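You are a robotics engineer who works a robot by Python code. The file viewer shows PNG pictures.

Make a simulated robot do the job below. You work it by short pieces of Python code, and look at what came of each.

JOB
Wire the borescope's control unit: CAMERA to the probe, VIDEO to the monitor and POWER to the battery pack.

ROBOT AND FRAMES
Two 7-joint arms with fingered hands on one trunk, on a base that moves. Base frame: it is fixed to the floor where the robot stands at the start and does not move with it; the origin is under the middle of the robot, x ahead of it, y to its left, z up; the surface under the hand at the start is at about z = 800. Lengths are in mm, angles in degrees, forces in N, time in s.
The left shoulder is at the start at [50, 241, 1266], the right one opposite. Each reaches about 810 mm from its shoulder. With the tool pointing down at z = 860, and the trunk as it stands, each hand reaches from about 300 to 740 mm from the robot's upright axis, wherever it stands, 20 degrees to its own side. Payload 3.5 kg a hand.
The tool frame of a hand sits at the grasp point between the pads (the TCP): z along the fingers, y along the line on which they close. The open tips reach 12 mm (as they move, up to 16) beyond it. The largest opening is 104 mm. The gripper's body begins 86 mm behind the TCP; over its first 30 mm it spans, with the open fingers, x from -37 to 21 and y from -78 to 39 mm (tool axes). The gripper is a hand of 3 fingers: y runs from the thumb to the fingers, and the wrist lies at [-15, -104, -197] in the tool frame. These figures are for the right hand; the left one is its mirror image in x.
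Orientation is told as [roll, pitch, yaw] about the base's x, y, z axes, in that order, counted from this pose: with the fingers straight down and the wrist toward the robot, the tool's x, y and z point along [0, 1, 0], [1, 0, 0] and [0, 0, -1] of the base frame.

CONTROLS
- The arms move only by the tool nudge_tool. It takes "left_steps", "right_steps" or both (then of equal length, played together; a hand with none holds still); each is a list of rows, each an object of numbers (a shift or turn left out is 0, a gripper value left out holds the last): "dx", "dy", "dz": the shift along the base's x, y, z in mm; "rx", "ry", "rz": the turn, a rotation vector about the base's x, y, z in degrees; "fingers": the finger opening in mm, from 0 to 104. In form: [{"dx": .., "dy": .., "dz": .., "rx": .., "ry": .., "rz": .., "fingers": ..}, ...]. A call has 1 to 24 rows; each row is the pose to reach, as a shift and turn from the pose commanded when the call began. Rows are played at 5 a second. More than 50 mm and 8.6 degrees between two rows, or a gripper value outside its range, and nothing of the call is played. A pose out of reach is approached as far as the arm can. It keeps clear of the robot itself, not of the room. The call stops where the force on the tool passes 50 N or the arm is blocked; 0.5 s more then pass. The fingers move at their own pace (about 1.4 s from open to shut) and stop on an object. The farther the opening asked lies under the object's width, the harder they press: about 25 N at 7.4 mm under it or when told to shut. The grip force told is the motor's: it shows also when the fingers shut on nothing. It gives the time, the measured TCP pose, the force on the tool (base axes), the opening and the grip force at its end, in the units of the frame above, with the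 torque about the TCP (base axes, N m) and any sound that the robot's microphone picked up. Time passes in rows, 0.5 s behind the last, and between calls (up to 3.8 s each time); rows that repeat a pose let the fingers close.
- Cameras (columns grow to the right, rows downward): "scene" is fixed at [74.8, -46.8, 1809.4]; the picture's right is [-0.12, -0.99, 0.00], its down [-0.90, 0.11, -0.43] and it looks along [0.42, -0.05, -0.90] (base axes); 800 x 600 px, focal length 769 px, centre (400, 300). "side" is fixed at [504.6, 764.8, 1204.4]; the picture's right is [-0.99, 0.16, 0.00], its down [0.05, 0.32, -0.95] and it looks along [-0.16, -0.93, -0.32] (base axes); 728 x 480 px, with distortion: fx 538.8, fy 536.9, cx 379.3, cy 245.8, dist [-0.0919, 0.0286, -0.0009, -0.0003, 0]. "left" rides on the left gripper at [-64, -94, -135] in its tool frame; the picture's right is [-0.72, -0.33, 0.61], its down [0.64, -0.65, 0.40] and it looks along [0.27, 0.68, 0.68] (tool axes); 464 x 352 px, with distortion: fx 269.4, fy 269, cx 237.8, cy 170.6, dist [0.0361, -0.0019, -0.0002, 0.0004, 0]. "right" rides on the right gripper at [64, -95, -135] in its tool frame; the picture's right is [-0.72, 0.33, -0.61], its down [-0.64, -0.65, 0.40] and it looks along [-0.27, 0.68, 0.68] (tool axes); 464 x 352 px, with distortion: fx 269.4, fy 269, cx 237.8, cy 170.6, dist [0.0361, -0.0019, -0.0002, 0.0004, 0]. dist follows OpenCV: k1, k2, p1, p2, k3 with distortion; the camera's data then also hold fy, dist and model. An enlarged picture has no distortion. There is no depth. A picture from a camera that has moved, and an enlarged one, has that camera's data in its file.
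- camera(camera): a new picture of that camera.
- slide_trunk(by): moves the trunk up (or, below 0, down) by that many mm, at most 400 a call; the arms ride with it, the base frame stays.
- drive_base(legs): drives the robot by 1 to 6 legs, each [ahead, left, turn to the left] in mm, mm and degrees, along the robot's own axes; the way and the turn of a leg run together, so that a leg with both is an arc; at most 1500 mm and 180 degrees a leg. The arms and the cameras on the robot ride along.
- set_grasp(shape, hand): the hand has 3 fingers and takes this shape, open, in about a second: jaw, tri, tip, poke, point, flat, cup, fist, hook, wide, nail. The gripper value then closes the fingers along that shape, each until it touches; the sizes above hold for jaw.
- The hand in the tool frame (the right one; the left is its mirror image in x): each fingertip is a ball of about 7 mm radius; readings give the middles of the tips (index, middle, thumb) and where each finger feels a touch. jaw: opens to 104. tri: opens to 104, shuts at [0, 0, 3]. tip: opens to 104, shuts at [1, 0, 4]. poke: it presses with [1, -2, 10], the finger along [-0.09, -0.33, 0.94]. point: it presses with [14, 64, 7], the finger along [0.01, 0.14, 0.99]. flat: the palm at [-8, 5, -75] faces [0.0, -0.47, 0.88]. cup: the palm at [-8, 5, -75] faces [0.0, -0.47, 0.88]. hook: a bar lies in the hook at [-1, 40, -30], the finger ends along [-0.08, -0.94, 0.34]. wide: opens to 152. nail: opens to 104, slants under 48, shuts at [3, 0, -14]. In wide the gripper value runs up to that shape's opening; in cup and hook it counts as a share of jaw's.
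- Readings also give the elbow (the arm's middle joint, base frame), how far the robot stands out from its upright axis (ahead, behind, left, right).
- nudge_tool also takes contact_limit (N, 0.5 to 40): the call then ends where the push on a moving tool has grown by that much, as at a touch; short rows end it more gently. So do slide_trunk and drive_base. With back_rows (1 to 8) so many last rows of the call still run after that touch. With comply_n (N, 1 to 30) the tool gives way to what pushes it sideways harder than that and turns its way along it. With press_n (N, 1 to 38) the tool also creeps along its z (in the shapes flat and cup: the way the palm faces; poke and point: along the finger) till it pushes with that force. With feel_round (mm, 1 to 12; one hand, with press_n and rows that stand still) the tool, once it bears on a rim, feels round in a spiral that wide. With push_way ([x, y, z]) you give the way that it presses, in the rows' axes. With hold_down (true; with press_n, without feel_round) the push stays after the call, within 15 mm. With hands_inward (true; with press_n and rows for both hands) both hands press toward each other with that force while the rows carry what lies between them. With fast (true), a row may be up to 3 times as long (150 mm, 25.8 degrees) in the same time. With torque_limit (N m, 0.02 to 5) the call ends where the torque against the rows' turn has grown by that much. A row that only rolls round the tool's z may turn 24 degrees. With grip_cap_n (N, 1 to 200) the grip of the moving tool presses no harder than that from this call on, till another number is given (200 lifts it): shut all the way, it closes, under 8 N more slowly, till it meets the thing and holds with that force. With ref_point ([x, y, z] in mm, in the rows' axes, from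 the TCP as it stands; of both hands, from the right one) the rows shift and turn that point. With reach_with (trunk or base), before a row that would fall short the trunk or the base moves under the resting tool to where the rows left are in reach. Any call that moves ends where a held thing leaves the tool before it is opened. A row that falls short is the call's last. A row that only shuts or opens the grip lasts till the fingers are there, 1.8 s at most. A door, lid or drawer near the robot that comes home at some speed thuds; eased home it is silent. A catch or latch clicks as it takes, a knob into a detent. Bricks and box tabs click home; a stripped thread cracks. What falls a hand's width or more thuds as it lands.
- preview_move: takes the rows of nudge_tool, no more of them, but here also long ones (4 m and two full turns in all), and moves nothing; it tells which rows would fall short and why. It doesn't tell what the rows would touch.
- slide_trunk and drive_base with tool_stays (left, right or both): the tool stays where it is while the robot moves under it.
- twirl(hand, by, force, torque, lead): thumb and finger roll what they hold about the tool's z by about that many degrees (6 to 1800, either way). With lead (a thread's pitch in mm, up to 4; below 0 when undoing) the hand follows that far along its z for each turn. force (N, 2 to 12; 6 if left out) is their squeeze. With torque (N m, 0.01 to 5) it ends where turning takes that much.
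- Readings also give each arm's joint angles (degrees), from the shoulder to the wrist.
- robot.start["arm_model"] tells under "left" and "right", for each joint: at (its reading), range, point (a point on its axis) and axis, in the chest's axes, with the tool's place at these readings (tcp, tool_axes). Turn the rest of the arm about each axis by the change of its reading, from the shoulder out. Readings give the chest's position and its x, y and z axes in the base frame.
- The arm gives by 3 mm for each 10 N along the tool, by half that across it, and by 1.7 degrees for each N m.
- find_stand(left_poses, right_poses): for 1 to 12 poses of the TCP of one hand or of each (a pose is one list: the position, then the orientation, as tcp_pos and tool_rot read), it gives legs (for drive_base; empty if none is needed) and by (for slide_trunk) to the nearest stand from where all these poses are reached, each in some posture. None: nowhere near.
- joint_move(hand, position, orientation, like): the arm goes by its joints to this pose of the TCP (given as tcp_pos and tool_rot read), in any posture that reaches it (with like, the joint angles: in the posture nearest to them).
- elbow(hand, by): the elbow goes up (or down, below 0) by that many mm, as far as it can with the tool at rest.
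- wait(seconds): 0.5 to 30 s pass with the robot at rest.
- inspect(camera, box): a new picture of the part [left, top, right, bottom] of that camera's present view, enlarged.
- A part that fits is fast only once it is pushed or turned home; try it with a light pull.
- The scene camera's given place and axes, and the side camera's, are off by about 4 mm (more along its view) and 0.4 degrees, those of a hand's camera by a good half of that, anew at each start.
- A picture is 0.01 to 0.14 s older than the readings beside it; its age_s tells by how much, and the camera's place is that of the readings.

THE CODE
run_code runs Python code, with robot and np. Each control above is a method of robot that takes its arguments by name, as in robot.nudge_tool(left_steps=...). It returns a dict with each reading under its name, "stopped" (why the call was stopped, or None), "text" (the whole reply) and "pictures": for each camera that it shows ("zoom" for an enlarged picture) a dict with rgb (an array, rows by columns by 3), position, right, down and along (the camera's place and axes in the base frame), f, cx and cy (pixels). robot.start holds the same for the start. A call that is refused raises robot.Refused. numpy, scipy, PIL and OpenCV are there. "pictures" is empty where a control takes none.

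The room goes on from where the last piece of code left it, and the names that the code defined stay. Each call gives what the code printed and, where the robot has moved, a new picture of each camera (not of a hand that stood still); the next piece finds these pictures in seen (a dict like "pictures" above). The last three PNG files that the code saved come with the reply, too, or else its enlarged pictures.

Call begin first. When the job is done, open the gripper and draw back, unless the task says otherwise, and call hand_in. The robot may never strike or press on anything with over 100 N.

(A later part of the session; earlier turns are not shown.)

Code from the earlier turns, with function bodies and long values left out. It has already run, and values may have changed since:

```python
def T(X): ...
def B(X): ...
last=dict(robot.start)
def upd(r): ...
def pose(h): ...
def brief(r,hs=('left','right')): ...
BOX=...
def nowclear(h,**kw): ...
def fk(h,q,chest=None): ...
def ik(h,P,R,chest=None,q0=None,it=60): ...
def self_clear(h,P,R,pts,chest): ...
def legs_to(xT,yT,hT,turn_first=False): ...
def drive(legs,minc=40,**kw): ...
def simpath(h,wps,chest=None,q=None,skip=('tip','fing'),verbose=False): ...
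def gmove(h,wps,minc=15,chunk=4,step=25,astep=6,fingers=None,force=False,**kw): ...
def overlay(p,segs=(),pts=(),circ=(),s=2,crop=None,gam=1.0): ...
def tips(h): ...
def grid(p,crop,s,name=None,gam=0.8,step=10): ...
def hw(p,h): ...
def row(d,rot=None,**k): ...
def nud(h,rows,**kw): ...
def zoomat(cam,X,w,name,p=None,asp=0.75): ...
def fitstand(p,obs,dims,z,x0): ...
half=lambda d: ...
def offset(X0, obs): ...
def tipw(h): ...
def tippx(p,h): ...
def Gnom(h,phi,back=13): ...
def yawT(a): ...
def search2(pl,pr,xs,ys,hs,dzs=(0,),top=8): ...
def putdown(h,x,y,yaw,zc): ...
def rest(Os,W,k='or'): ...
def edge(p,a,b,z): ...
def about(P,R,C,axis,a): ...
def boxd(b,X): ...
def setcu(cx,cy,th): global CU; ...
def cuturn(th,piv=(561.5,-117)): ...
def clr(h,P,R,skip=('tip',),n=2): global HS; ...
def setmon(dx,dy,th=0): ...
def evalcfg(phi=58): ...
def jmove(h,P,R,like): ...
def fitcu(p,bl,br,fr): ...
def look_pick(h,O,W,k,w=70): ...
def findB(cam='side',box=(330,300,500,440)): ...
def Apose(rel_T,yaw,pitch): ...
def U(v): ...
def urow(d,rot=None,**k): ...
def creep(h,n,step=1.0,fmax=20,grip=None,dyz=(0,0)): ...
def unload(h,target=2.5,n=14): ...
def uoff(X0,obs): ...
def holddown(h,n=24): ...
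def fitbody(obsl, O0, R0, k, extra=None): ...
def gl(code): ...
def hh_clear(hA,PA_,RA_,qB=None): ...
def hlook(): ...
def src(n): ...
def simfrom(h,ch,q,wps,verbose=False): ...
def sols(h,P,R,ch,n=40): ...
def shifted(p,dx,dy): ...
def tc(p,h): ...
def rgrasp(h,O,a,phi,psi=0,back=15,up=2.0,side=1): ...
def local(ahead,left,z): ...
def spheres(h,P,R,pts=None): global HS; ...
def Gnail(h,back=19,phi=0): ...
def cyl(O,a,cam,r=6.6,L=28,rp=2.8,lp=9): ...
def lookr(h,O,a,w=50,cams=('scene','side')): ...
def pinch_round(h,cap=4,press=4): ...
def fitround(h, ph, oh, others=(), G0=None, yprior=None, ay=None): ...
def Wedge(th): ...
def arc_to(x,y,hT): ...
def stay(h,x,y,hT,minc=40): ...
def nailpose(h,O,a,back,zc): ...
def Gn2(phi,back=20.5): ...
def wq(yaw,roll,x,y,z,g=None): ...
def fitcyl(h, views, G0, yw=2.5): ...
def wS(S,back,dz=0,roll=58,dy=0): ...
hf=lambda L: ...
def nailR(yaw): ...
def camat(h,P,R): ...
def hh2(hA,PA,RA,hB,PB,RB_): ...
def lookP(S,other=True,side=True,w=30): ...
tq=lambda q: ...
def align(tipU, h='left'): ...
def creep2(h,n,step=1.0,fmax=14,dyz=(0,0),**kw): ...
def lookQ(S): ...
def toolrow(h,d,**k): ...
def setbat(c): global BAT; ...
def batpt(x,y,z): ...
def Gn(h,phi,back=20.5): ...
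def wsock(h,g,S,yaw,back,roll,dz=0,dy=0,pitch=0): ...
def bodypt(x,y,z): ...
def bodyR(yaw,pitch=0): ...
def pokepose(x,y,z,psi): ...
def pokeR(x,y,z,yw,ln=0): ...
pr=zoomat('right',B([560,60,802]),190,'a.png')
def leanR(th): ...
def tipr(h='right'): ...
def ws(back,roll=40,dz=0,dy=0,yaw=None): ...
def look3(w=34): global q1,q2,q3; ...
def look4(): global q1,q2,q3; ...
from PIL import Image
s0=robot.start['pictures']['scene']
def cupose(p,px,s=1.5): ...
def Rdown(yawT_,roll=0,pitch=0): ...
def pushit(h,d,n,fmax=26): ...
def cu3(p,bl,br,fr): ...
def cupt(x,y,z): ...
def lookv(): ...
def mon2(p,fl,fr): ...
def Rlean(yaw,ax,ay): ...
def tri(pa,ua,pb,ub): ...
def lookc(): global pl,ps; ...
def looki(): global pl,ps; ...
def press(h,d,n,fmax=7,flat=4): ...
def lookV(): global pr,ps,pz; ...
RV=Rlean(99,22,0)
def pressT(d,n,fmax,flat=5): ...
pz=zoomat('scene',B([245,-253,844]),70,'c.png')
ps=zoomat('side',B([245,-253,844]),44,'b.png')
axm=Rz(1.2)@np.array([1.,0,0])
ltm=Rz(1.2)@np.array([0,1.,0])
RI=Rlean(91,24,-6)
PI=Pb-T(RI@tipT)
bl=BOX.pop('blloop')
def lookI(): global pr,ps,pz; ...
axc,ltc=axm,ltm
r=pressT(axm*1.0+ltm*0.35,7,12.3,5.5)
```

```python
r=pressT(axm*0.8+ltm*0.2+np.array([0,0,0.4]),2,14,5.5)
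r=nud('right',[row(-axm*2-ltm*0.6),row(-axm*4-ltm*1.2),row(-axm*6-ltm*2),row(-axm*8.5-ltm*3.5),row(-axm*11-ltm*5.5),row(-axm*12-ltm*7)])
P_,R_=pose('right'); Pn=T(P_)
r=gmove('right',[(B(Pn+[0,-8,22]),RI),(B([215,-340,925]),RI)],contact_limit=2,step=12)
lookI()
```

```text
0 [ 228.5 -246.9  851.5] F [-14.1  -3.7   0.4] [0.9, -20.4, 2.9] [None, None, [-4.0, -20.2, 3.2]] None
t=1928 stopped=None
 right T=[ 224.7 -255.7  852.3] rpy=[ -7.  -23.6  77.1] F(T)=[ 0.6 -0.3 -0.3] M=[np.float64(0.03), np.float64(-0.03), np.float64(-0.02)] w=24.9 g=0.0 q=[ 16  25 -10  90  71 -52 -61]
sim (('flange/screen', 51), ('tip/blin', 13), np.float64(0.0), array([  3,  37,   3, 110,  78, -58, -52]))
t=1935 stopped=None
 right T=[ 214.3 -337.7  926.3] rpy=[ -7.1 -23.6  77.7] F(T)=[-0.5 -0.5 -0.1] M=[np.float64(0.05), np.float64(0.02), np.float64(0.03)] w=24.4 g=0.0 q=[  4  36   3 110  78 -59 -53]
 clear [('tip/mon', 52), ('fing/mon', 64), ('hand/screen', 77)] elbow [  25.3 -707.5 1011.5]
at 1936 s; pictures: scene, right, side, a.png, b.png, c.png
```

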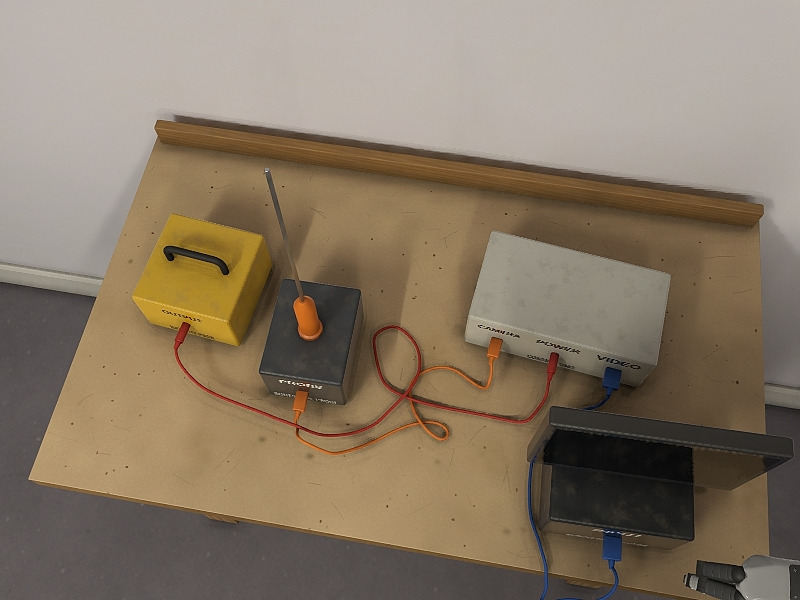

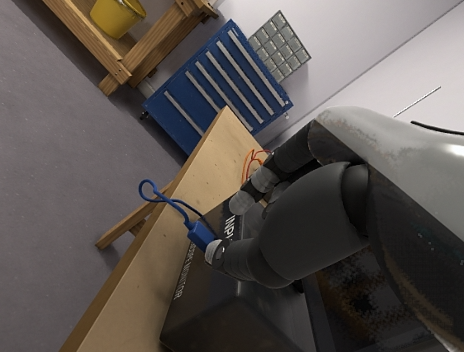

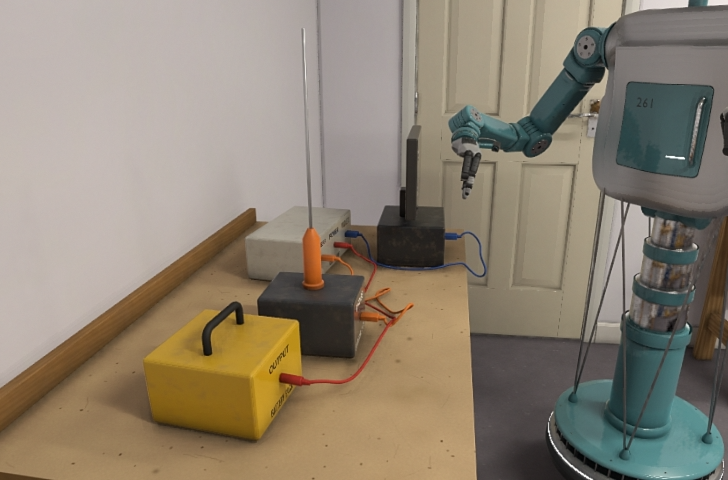

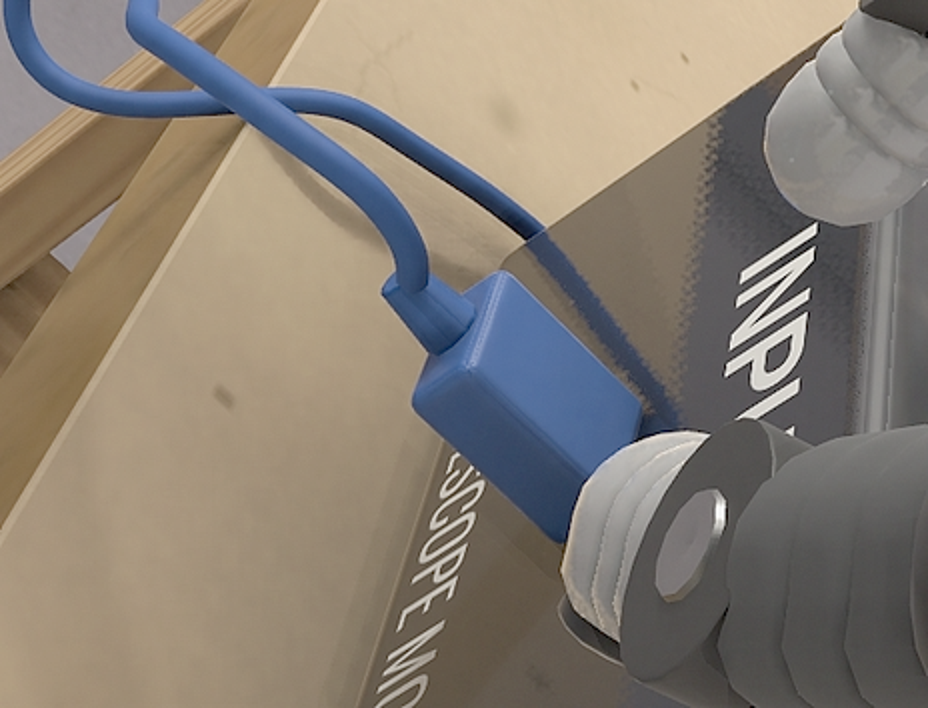

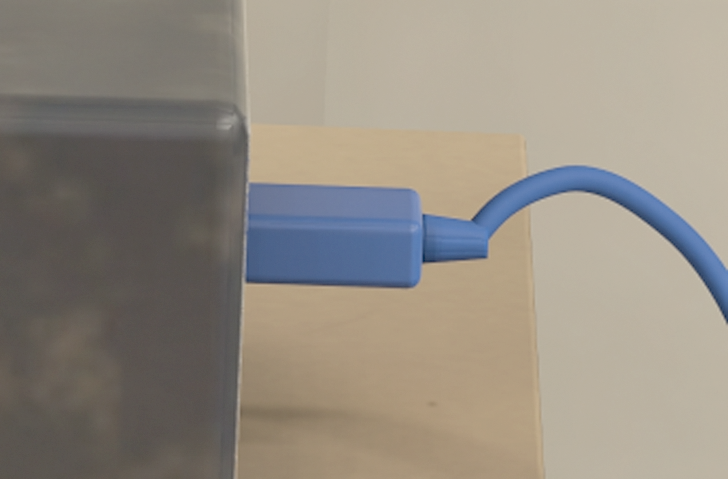

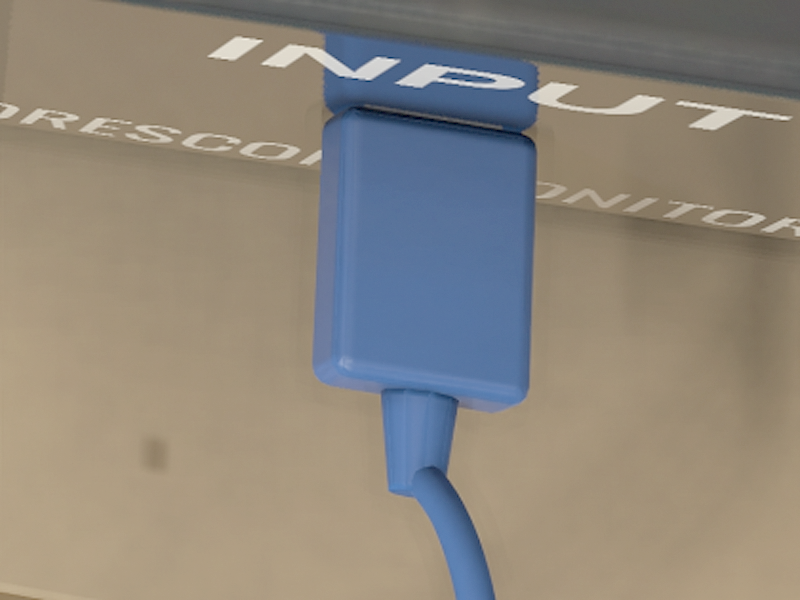

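```python
BOX['blloop']=bl
r=gmove('right',[(B([190,-400,980]),RI),(bodypt(400,-300,1060),bodyR(35))])
r=upd(robot.set_grasp(shape='jaw',hand='right')); r=upd(robot.set_grasp(shape='jaw',hand='left'))
r=upd(robot.nudge_tool(left_steps=[{'fingers':100.}]*2,right_steps=[{'fingers':100.}]*2,grip_cap_n=200))
r=upd(robot.wait(seconds=15)); brief(r); print(r.get('heard'),nowclear('left'),nowclear('right'))
pts={'CAMERA':cupt(-85,79,844),'POWER':cupt(-85,0,844),'VIDEO':cupt(-85,-81,844),'PROBE':B([372,157,844]),'OUTPUT':B([440,335,843]),'INPUT':B([250,-255,844])}
def sheet(cam,w,name,size):
    ims=[]
    for k,X in pts.items():
        p=zoomat(cam,X,w,'tmp.png'); ims.append(overlay(p,s=1,gam=0.7).resize(size,Image.LANCZOS))
    S=Image.new('RGB',(size[0]*3,size[1]*2))
    for i,im in enumerate(ims): S.paste(im,((i%3)*size[0],(i//3)*size[1]))
    S.save(name)
sheet('scene',70,'a.png',(480,360)); sheet('side',60,'b.png',(480,316))
p=robot.camera(camera='scene')['pictures']['scene']
a=np.array(s0['rgb']).astype(int); b=np.array(p['rgb']).astype(int)
Image.fromarray(((a+b)//2).astype(np.uint8)).resize((1200,900),Image.LANCZOS).save('c.png')
```

```text
sim (('hand/screen', 90), ('tip/mon', 69), np.float64(0.0), array([ 20,  62,   1, 129,  75, -83,   4]))
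t=1942 stopped=None
 right T=[ 200.9 -410.1 1059.8] rpy=[ 0.   0.  57.3] F(T)=[ 0.1  1.5 -0.1] M=[np.float64(0.02), np.float64(0.0), np.float64(-0.01)] w=24.4 g=0.1 q=[ 21  61   1 129  75 -84   4]
 clear [('fing/screen', 99), ('tip/screen', 117), ('hand/screen', 127)] elbow [ 112.3 -749.9 1119.6]
t=1959 stopped=None
 left T=[-184.1   28.3 1058.5] rpy=[  0.   -0.1 -12.8] F(T)=[1.2 0.4 0.1] M=[np.float64(0.03), np.float64(0.0), np.float64(0.0)] w=95.7 g=0.0 q=[ 59  88 -53 136  81 -56  15]
 right T=[ 201.  -409.6 1059.9] rpy=[-0.1 -0.2 57.4] F(T)=[ 0.5 -0.3 -0.2] M=[np.float64(0.0), np.float64(0.0), np.float64(0.0)] w=99.3 g=0.0 q=[ 20  61   1 129  75 -83   4]
None [('fing/blloop', 404), ('tip/blloop', 412), ('fing/table', 451)] [('fing/screen', 92), ('tip/screen', 106), ('hand/screen', 127)]
at 1959 s; pictures: scene, right, left, side, tmp.png, b.png, c.png
```

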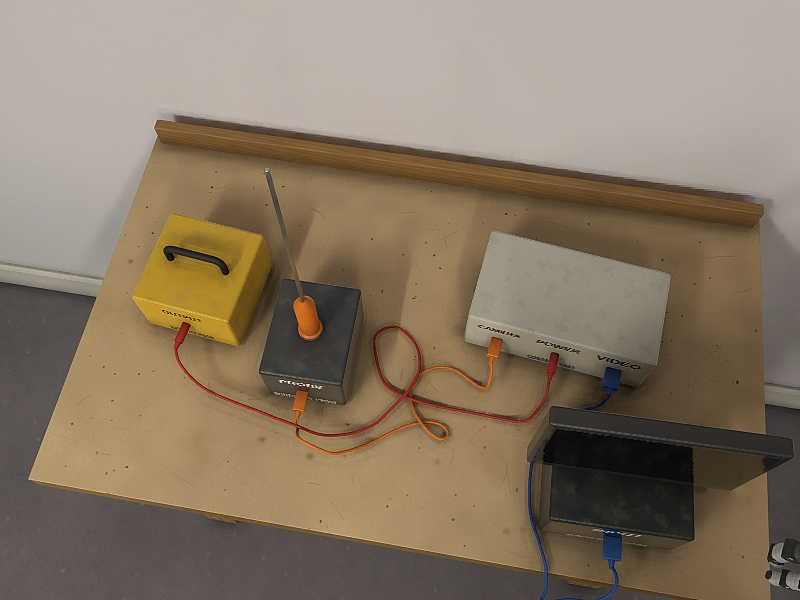

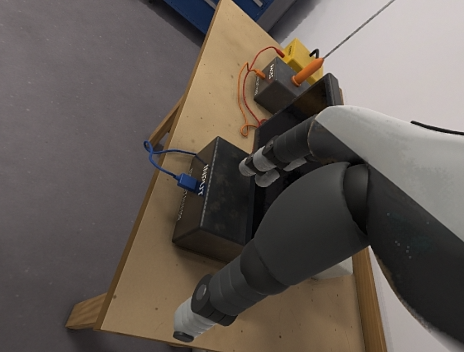

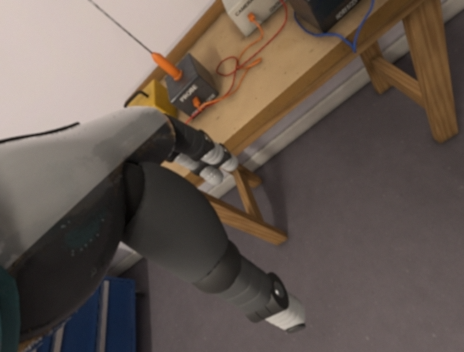

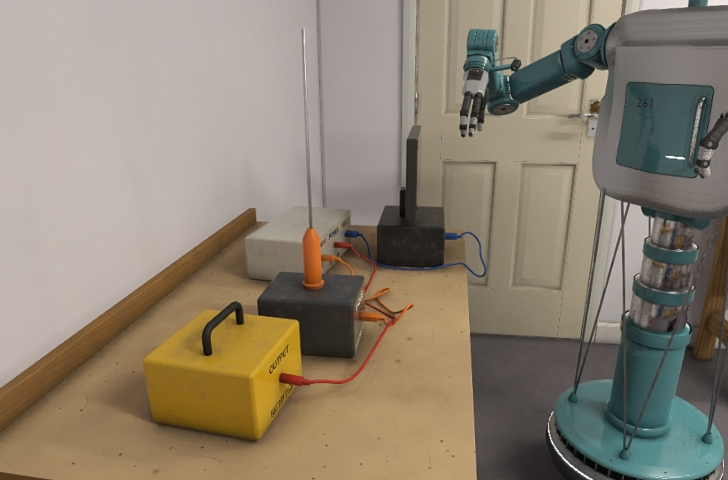

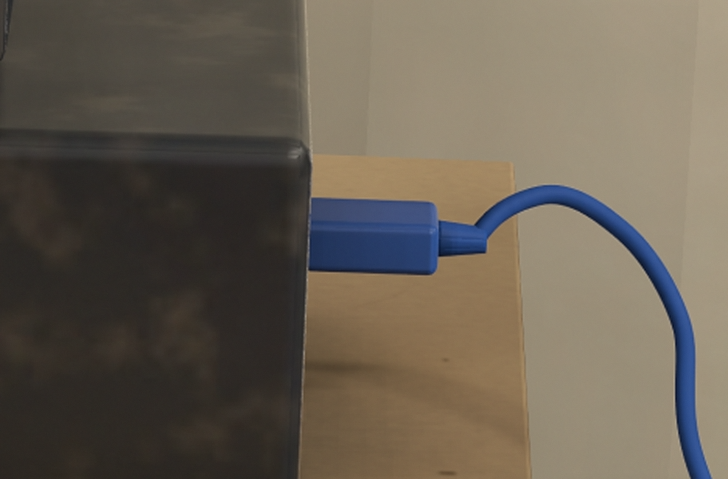

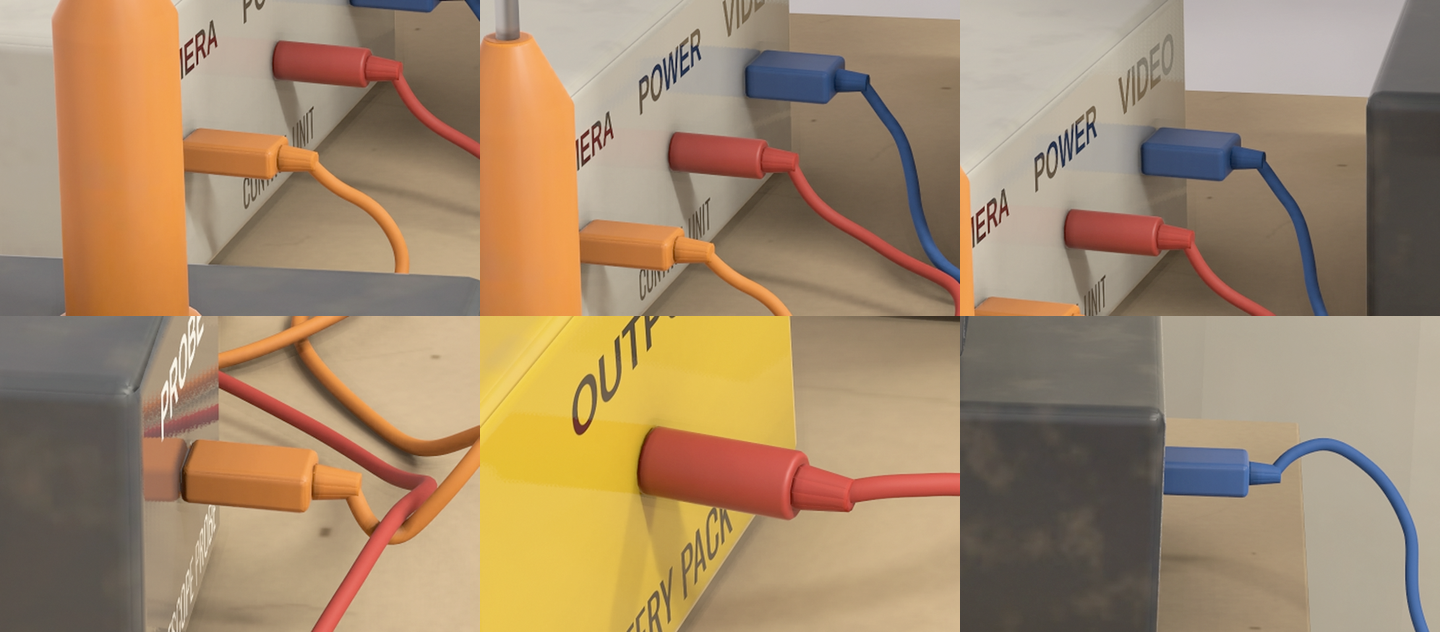

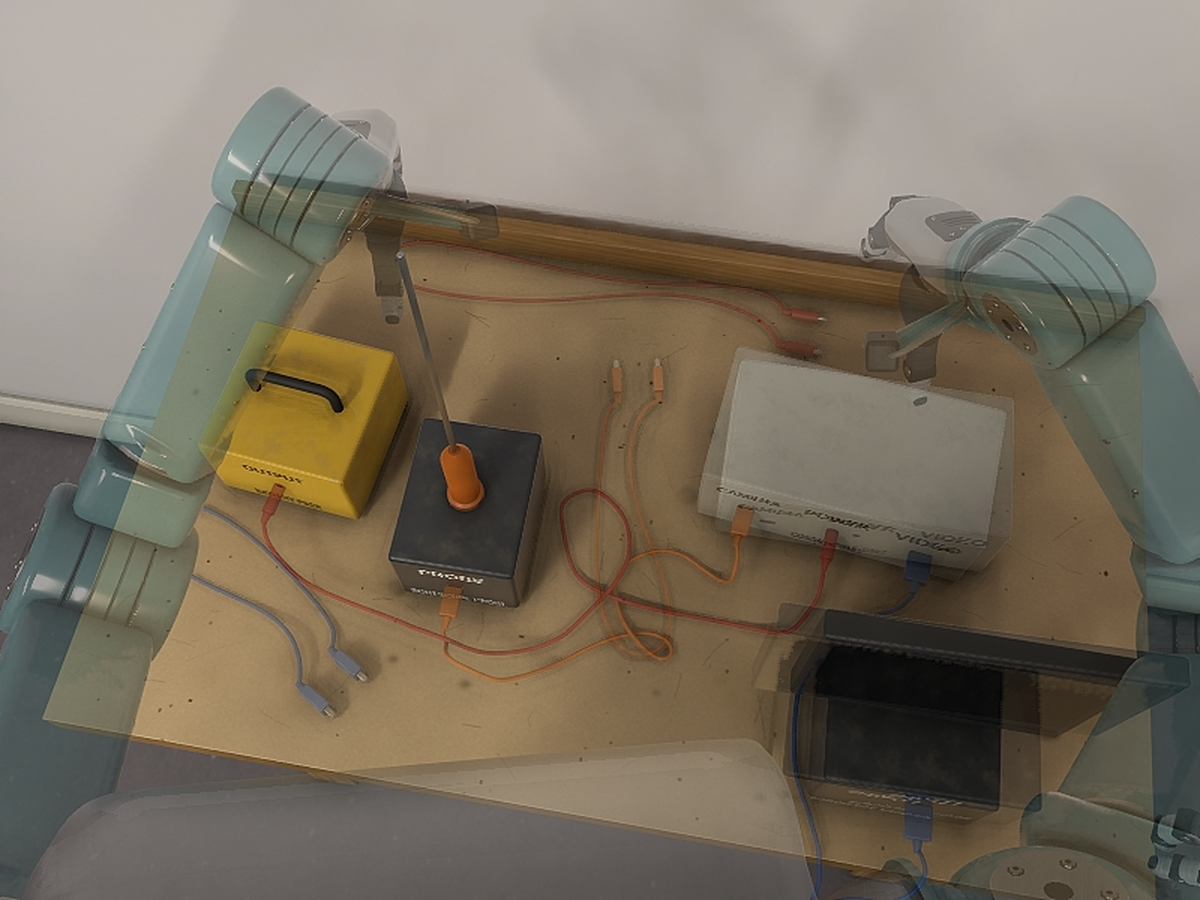

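```python
r=drive(legs_to(-410,-400,39.2))
r=upd(robot.wait(seconds=5)); print(r.get('heard'),nowclear('left'),nowclear('right'),r['left_width'],r['right_width'])
sheet('scene',70,'a.png',(480,360))
p=robot.camera(camera='scene')['pictures']['scene']
grid(p,(440,210,800,580),3,'b.png',step=10,gam=0.7)
Image.open('a.png').save('c.png')
```

```text
legs [[-67.   93.4   0. ]] {'left': ('fing/blloop', 412), 'right': ('fing/screen', 101), 'torso': ('blloop', 298)}
base [-410.8 -399.8    0. ] 39.2 None
None [('fing/blloop', 503), ('tip/blloop', 515), ('fing/table', 544)] [('fing/screen', 200), ('tip/blloop', 208), ('fing/blloop', 208)] 95.7 99.3
at 1966 s; pictures: scene, right, left, side, a.png, b.png, c.png
```

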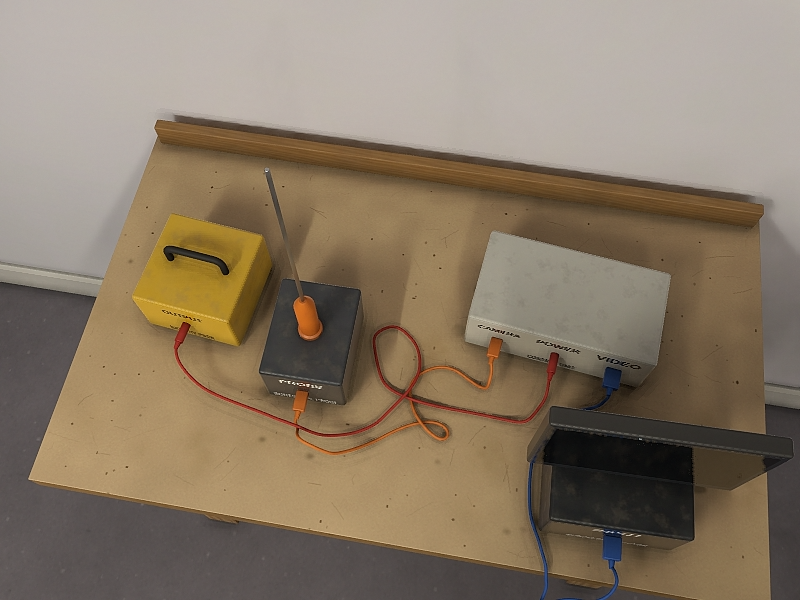

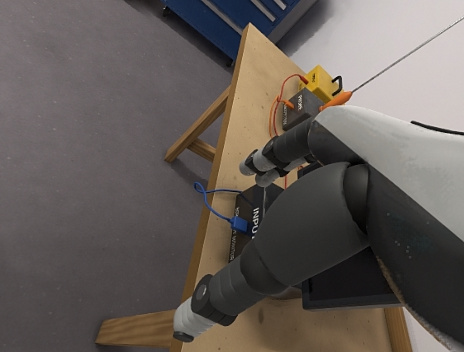

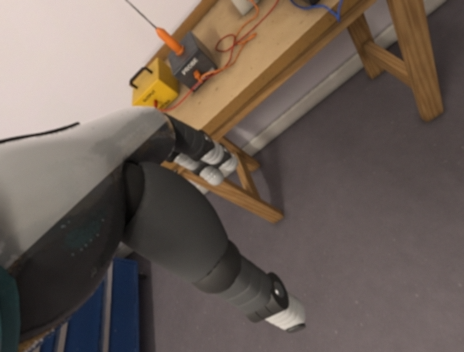

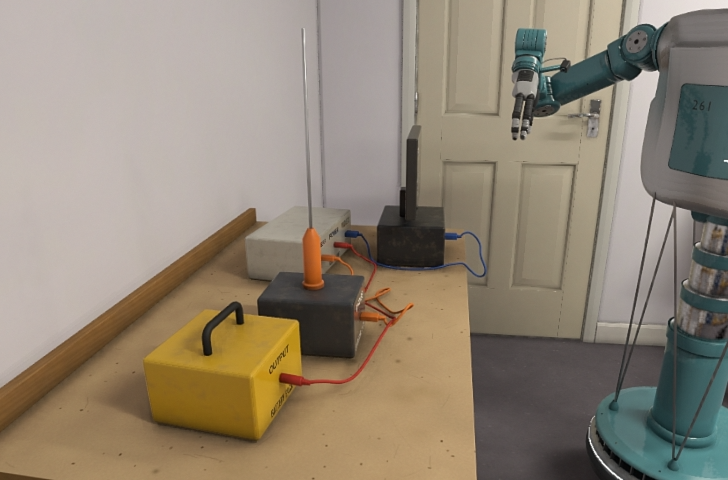

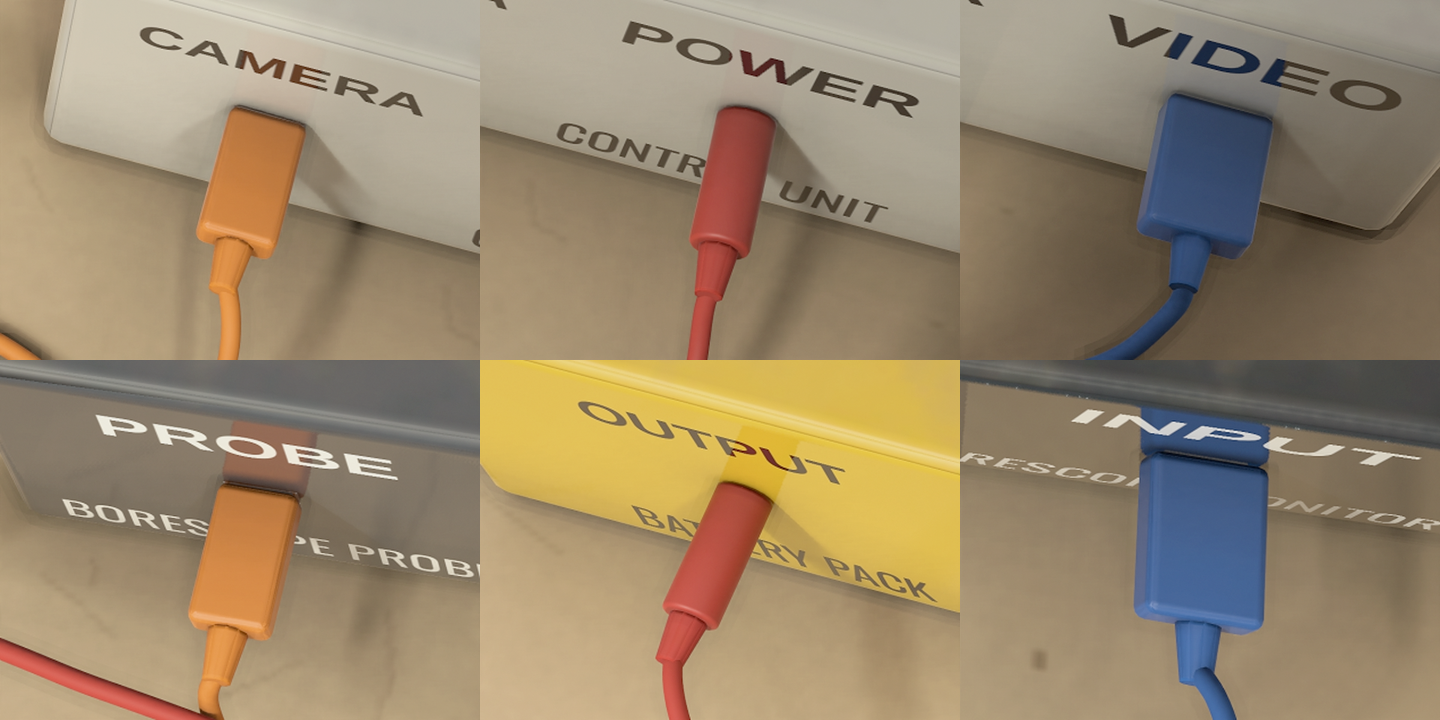

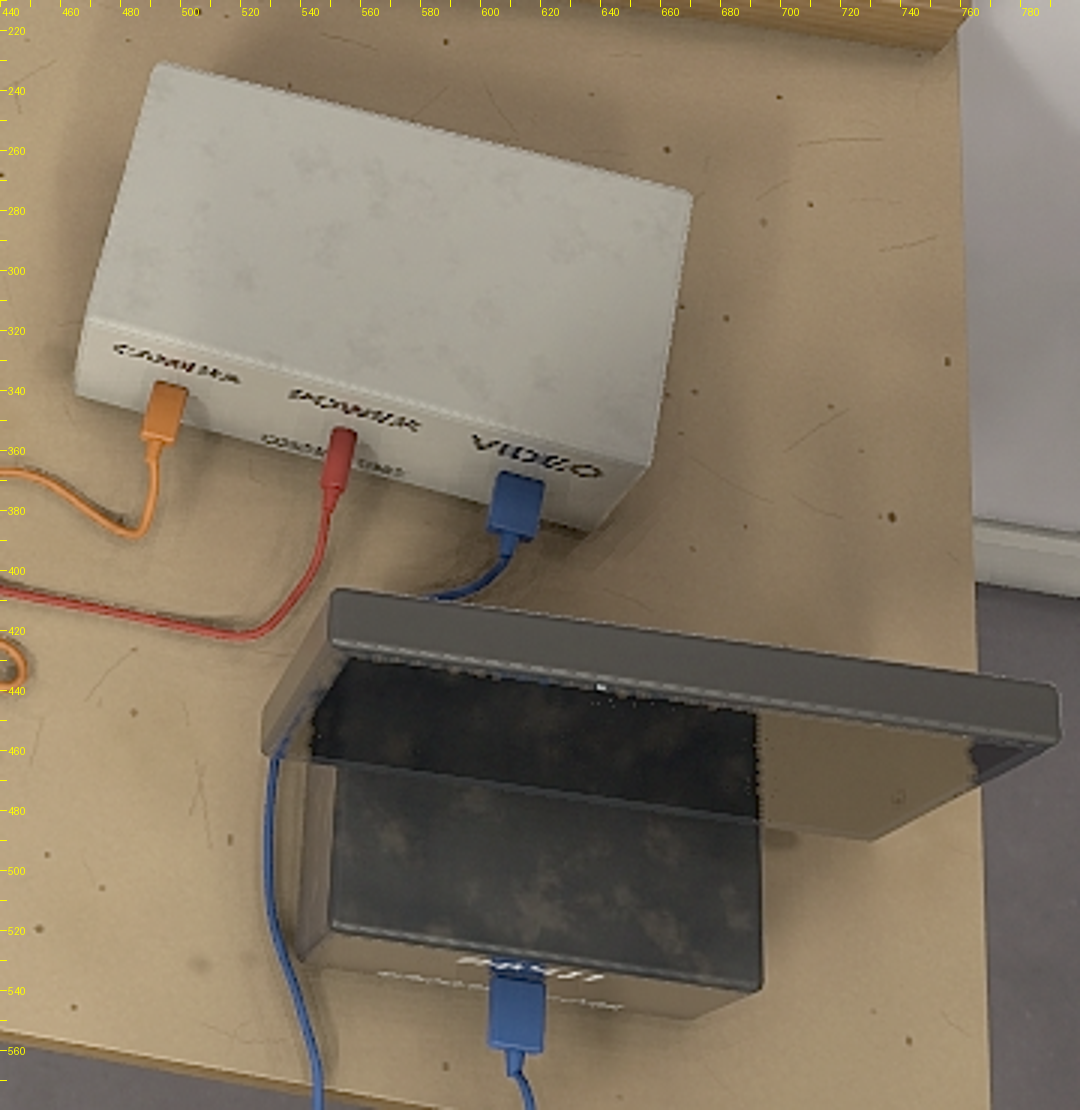

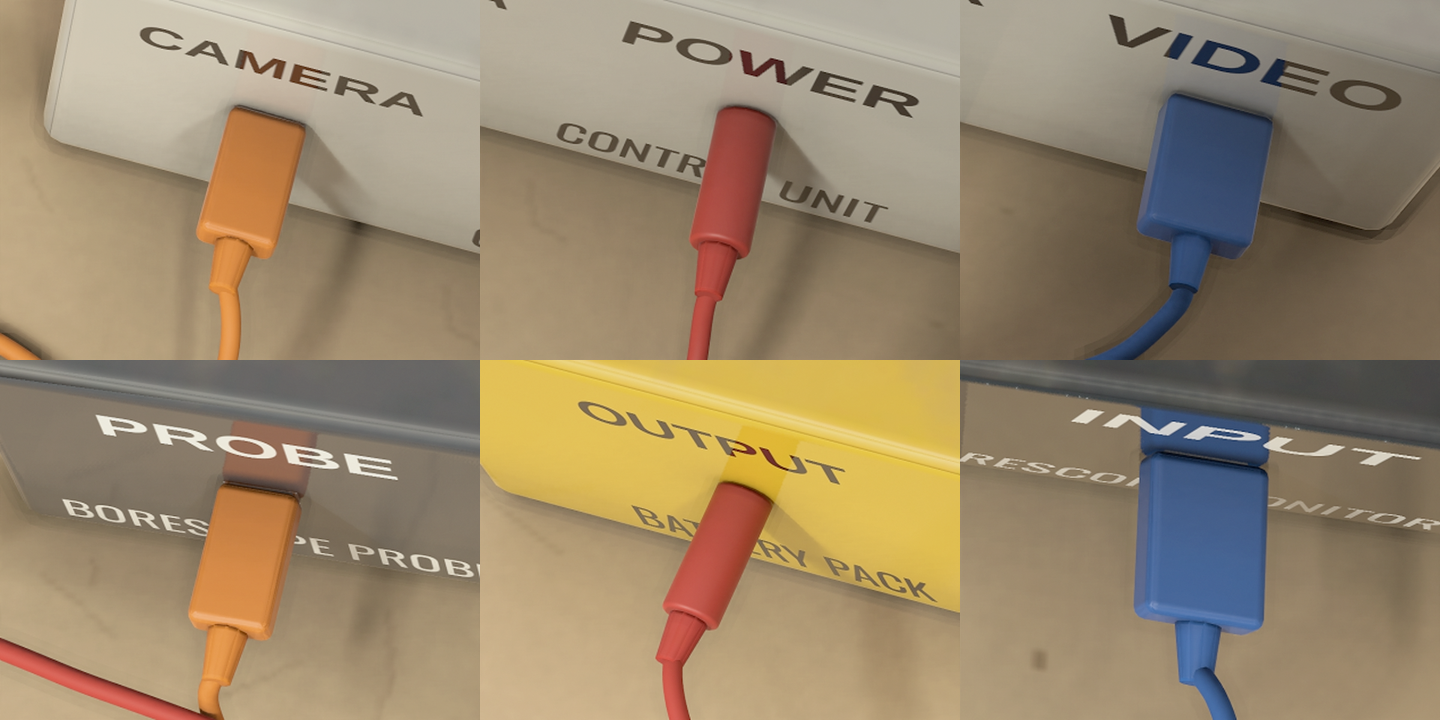

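Request:
hand_in()

```text
Handed in.
```

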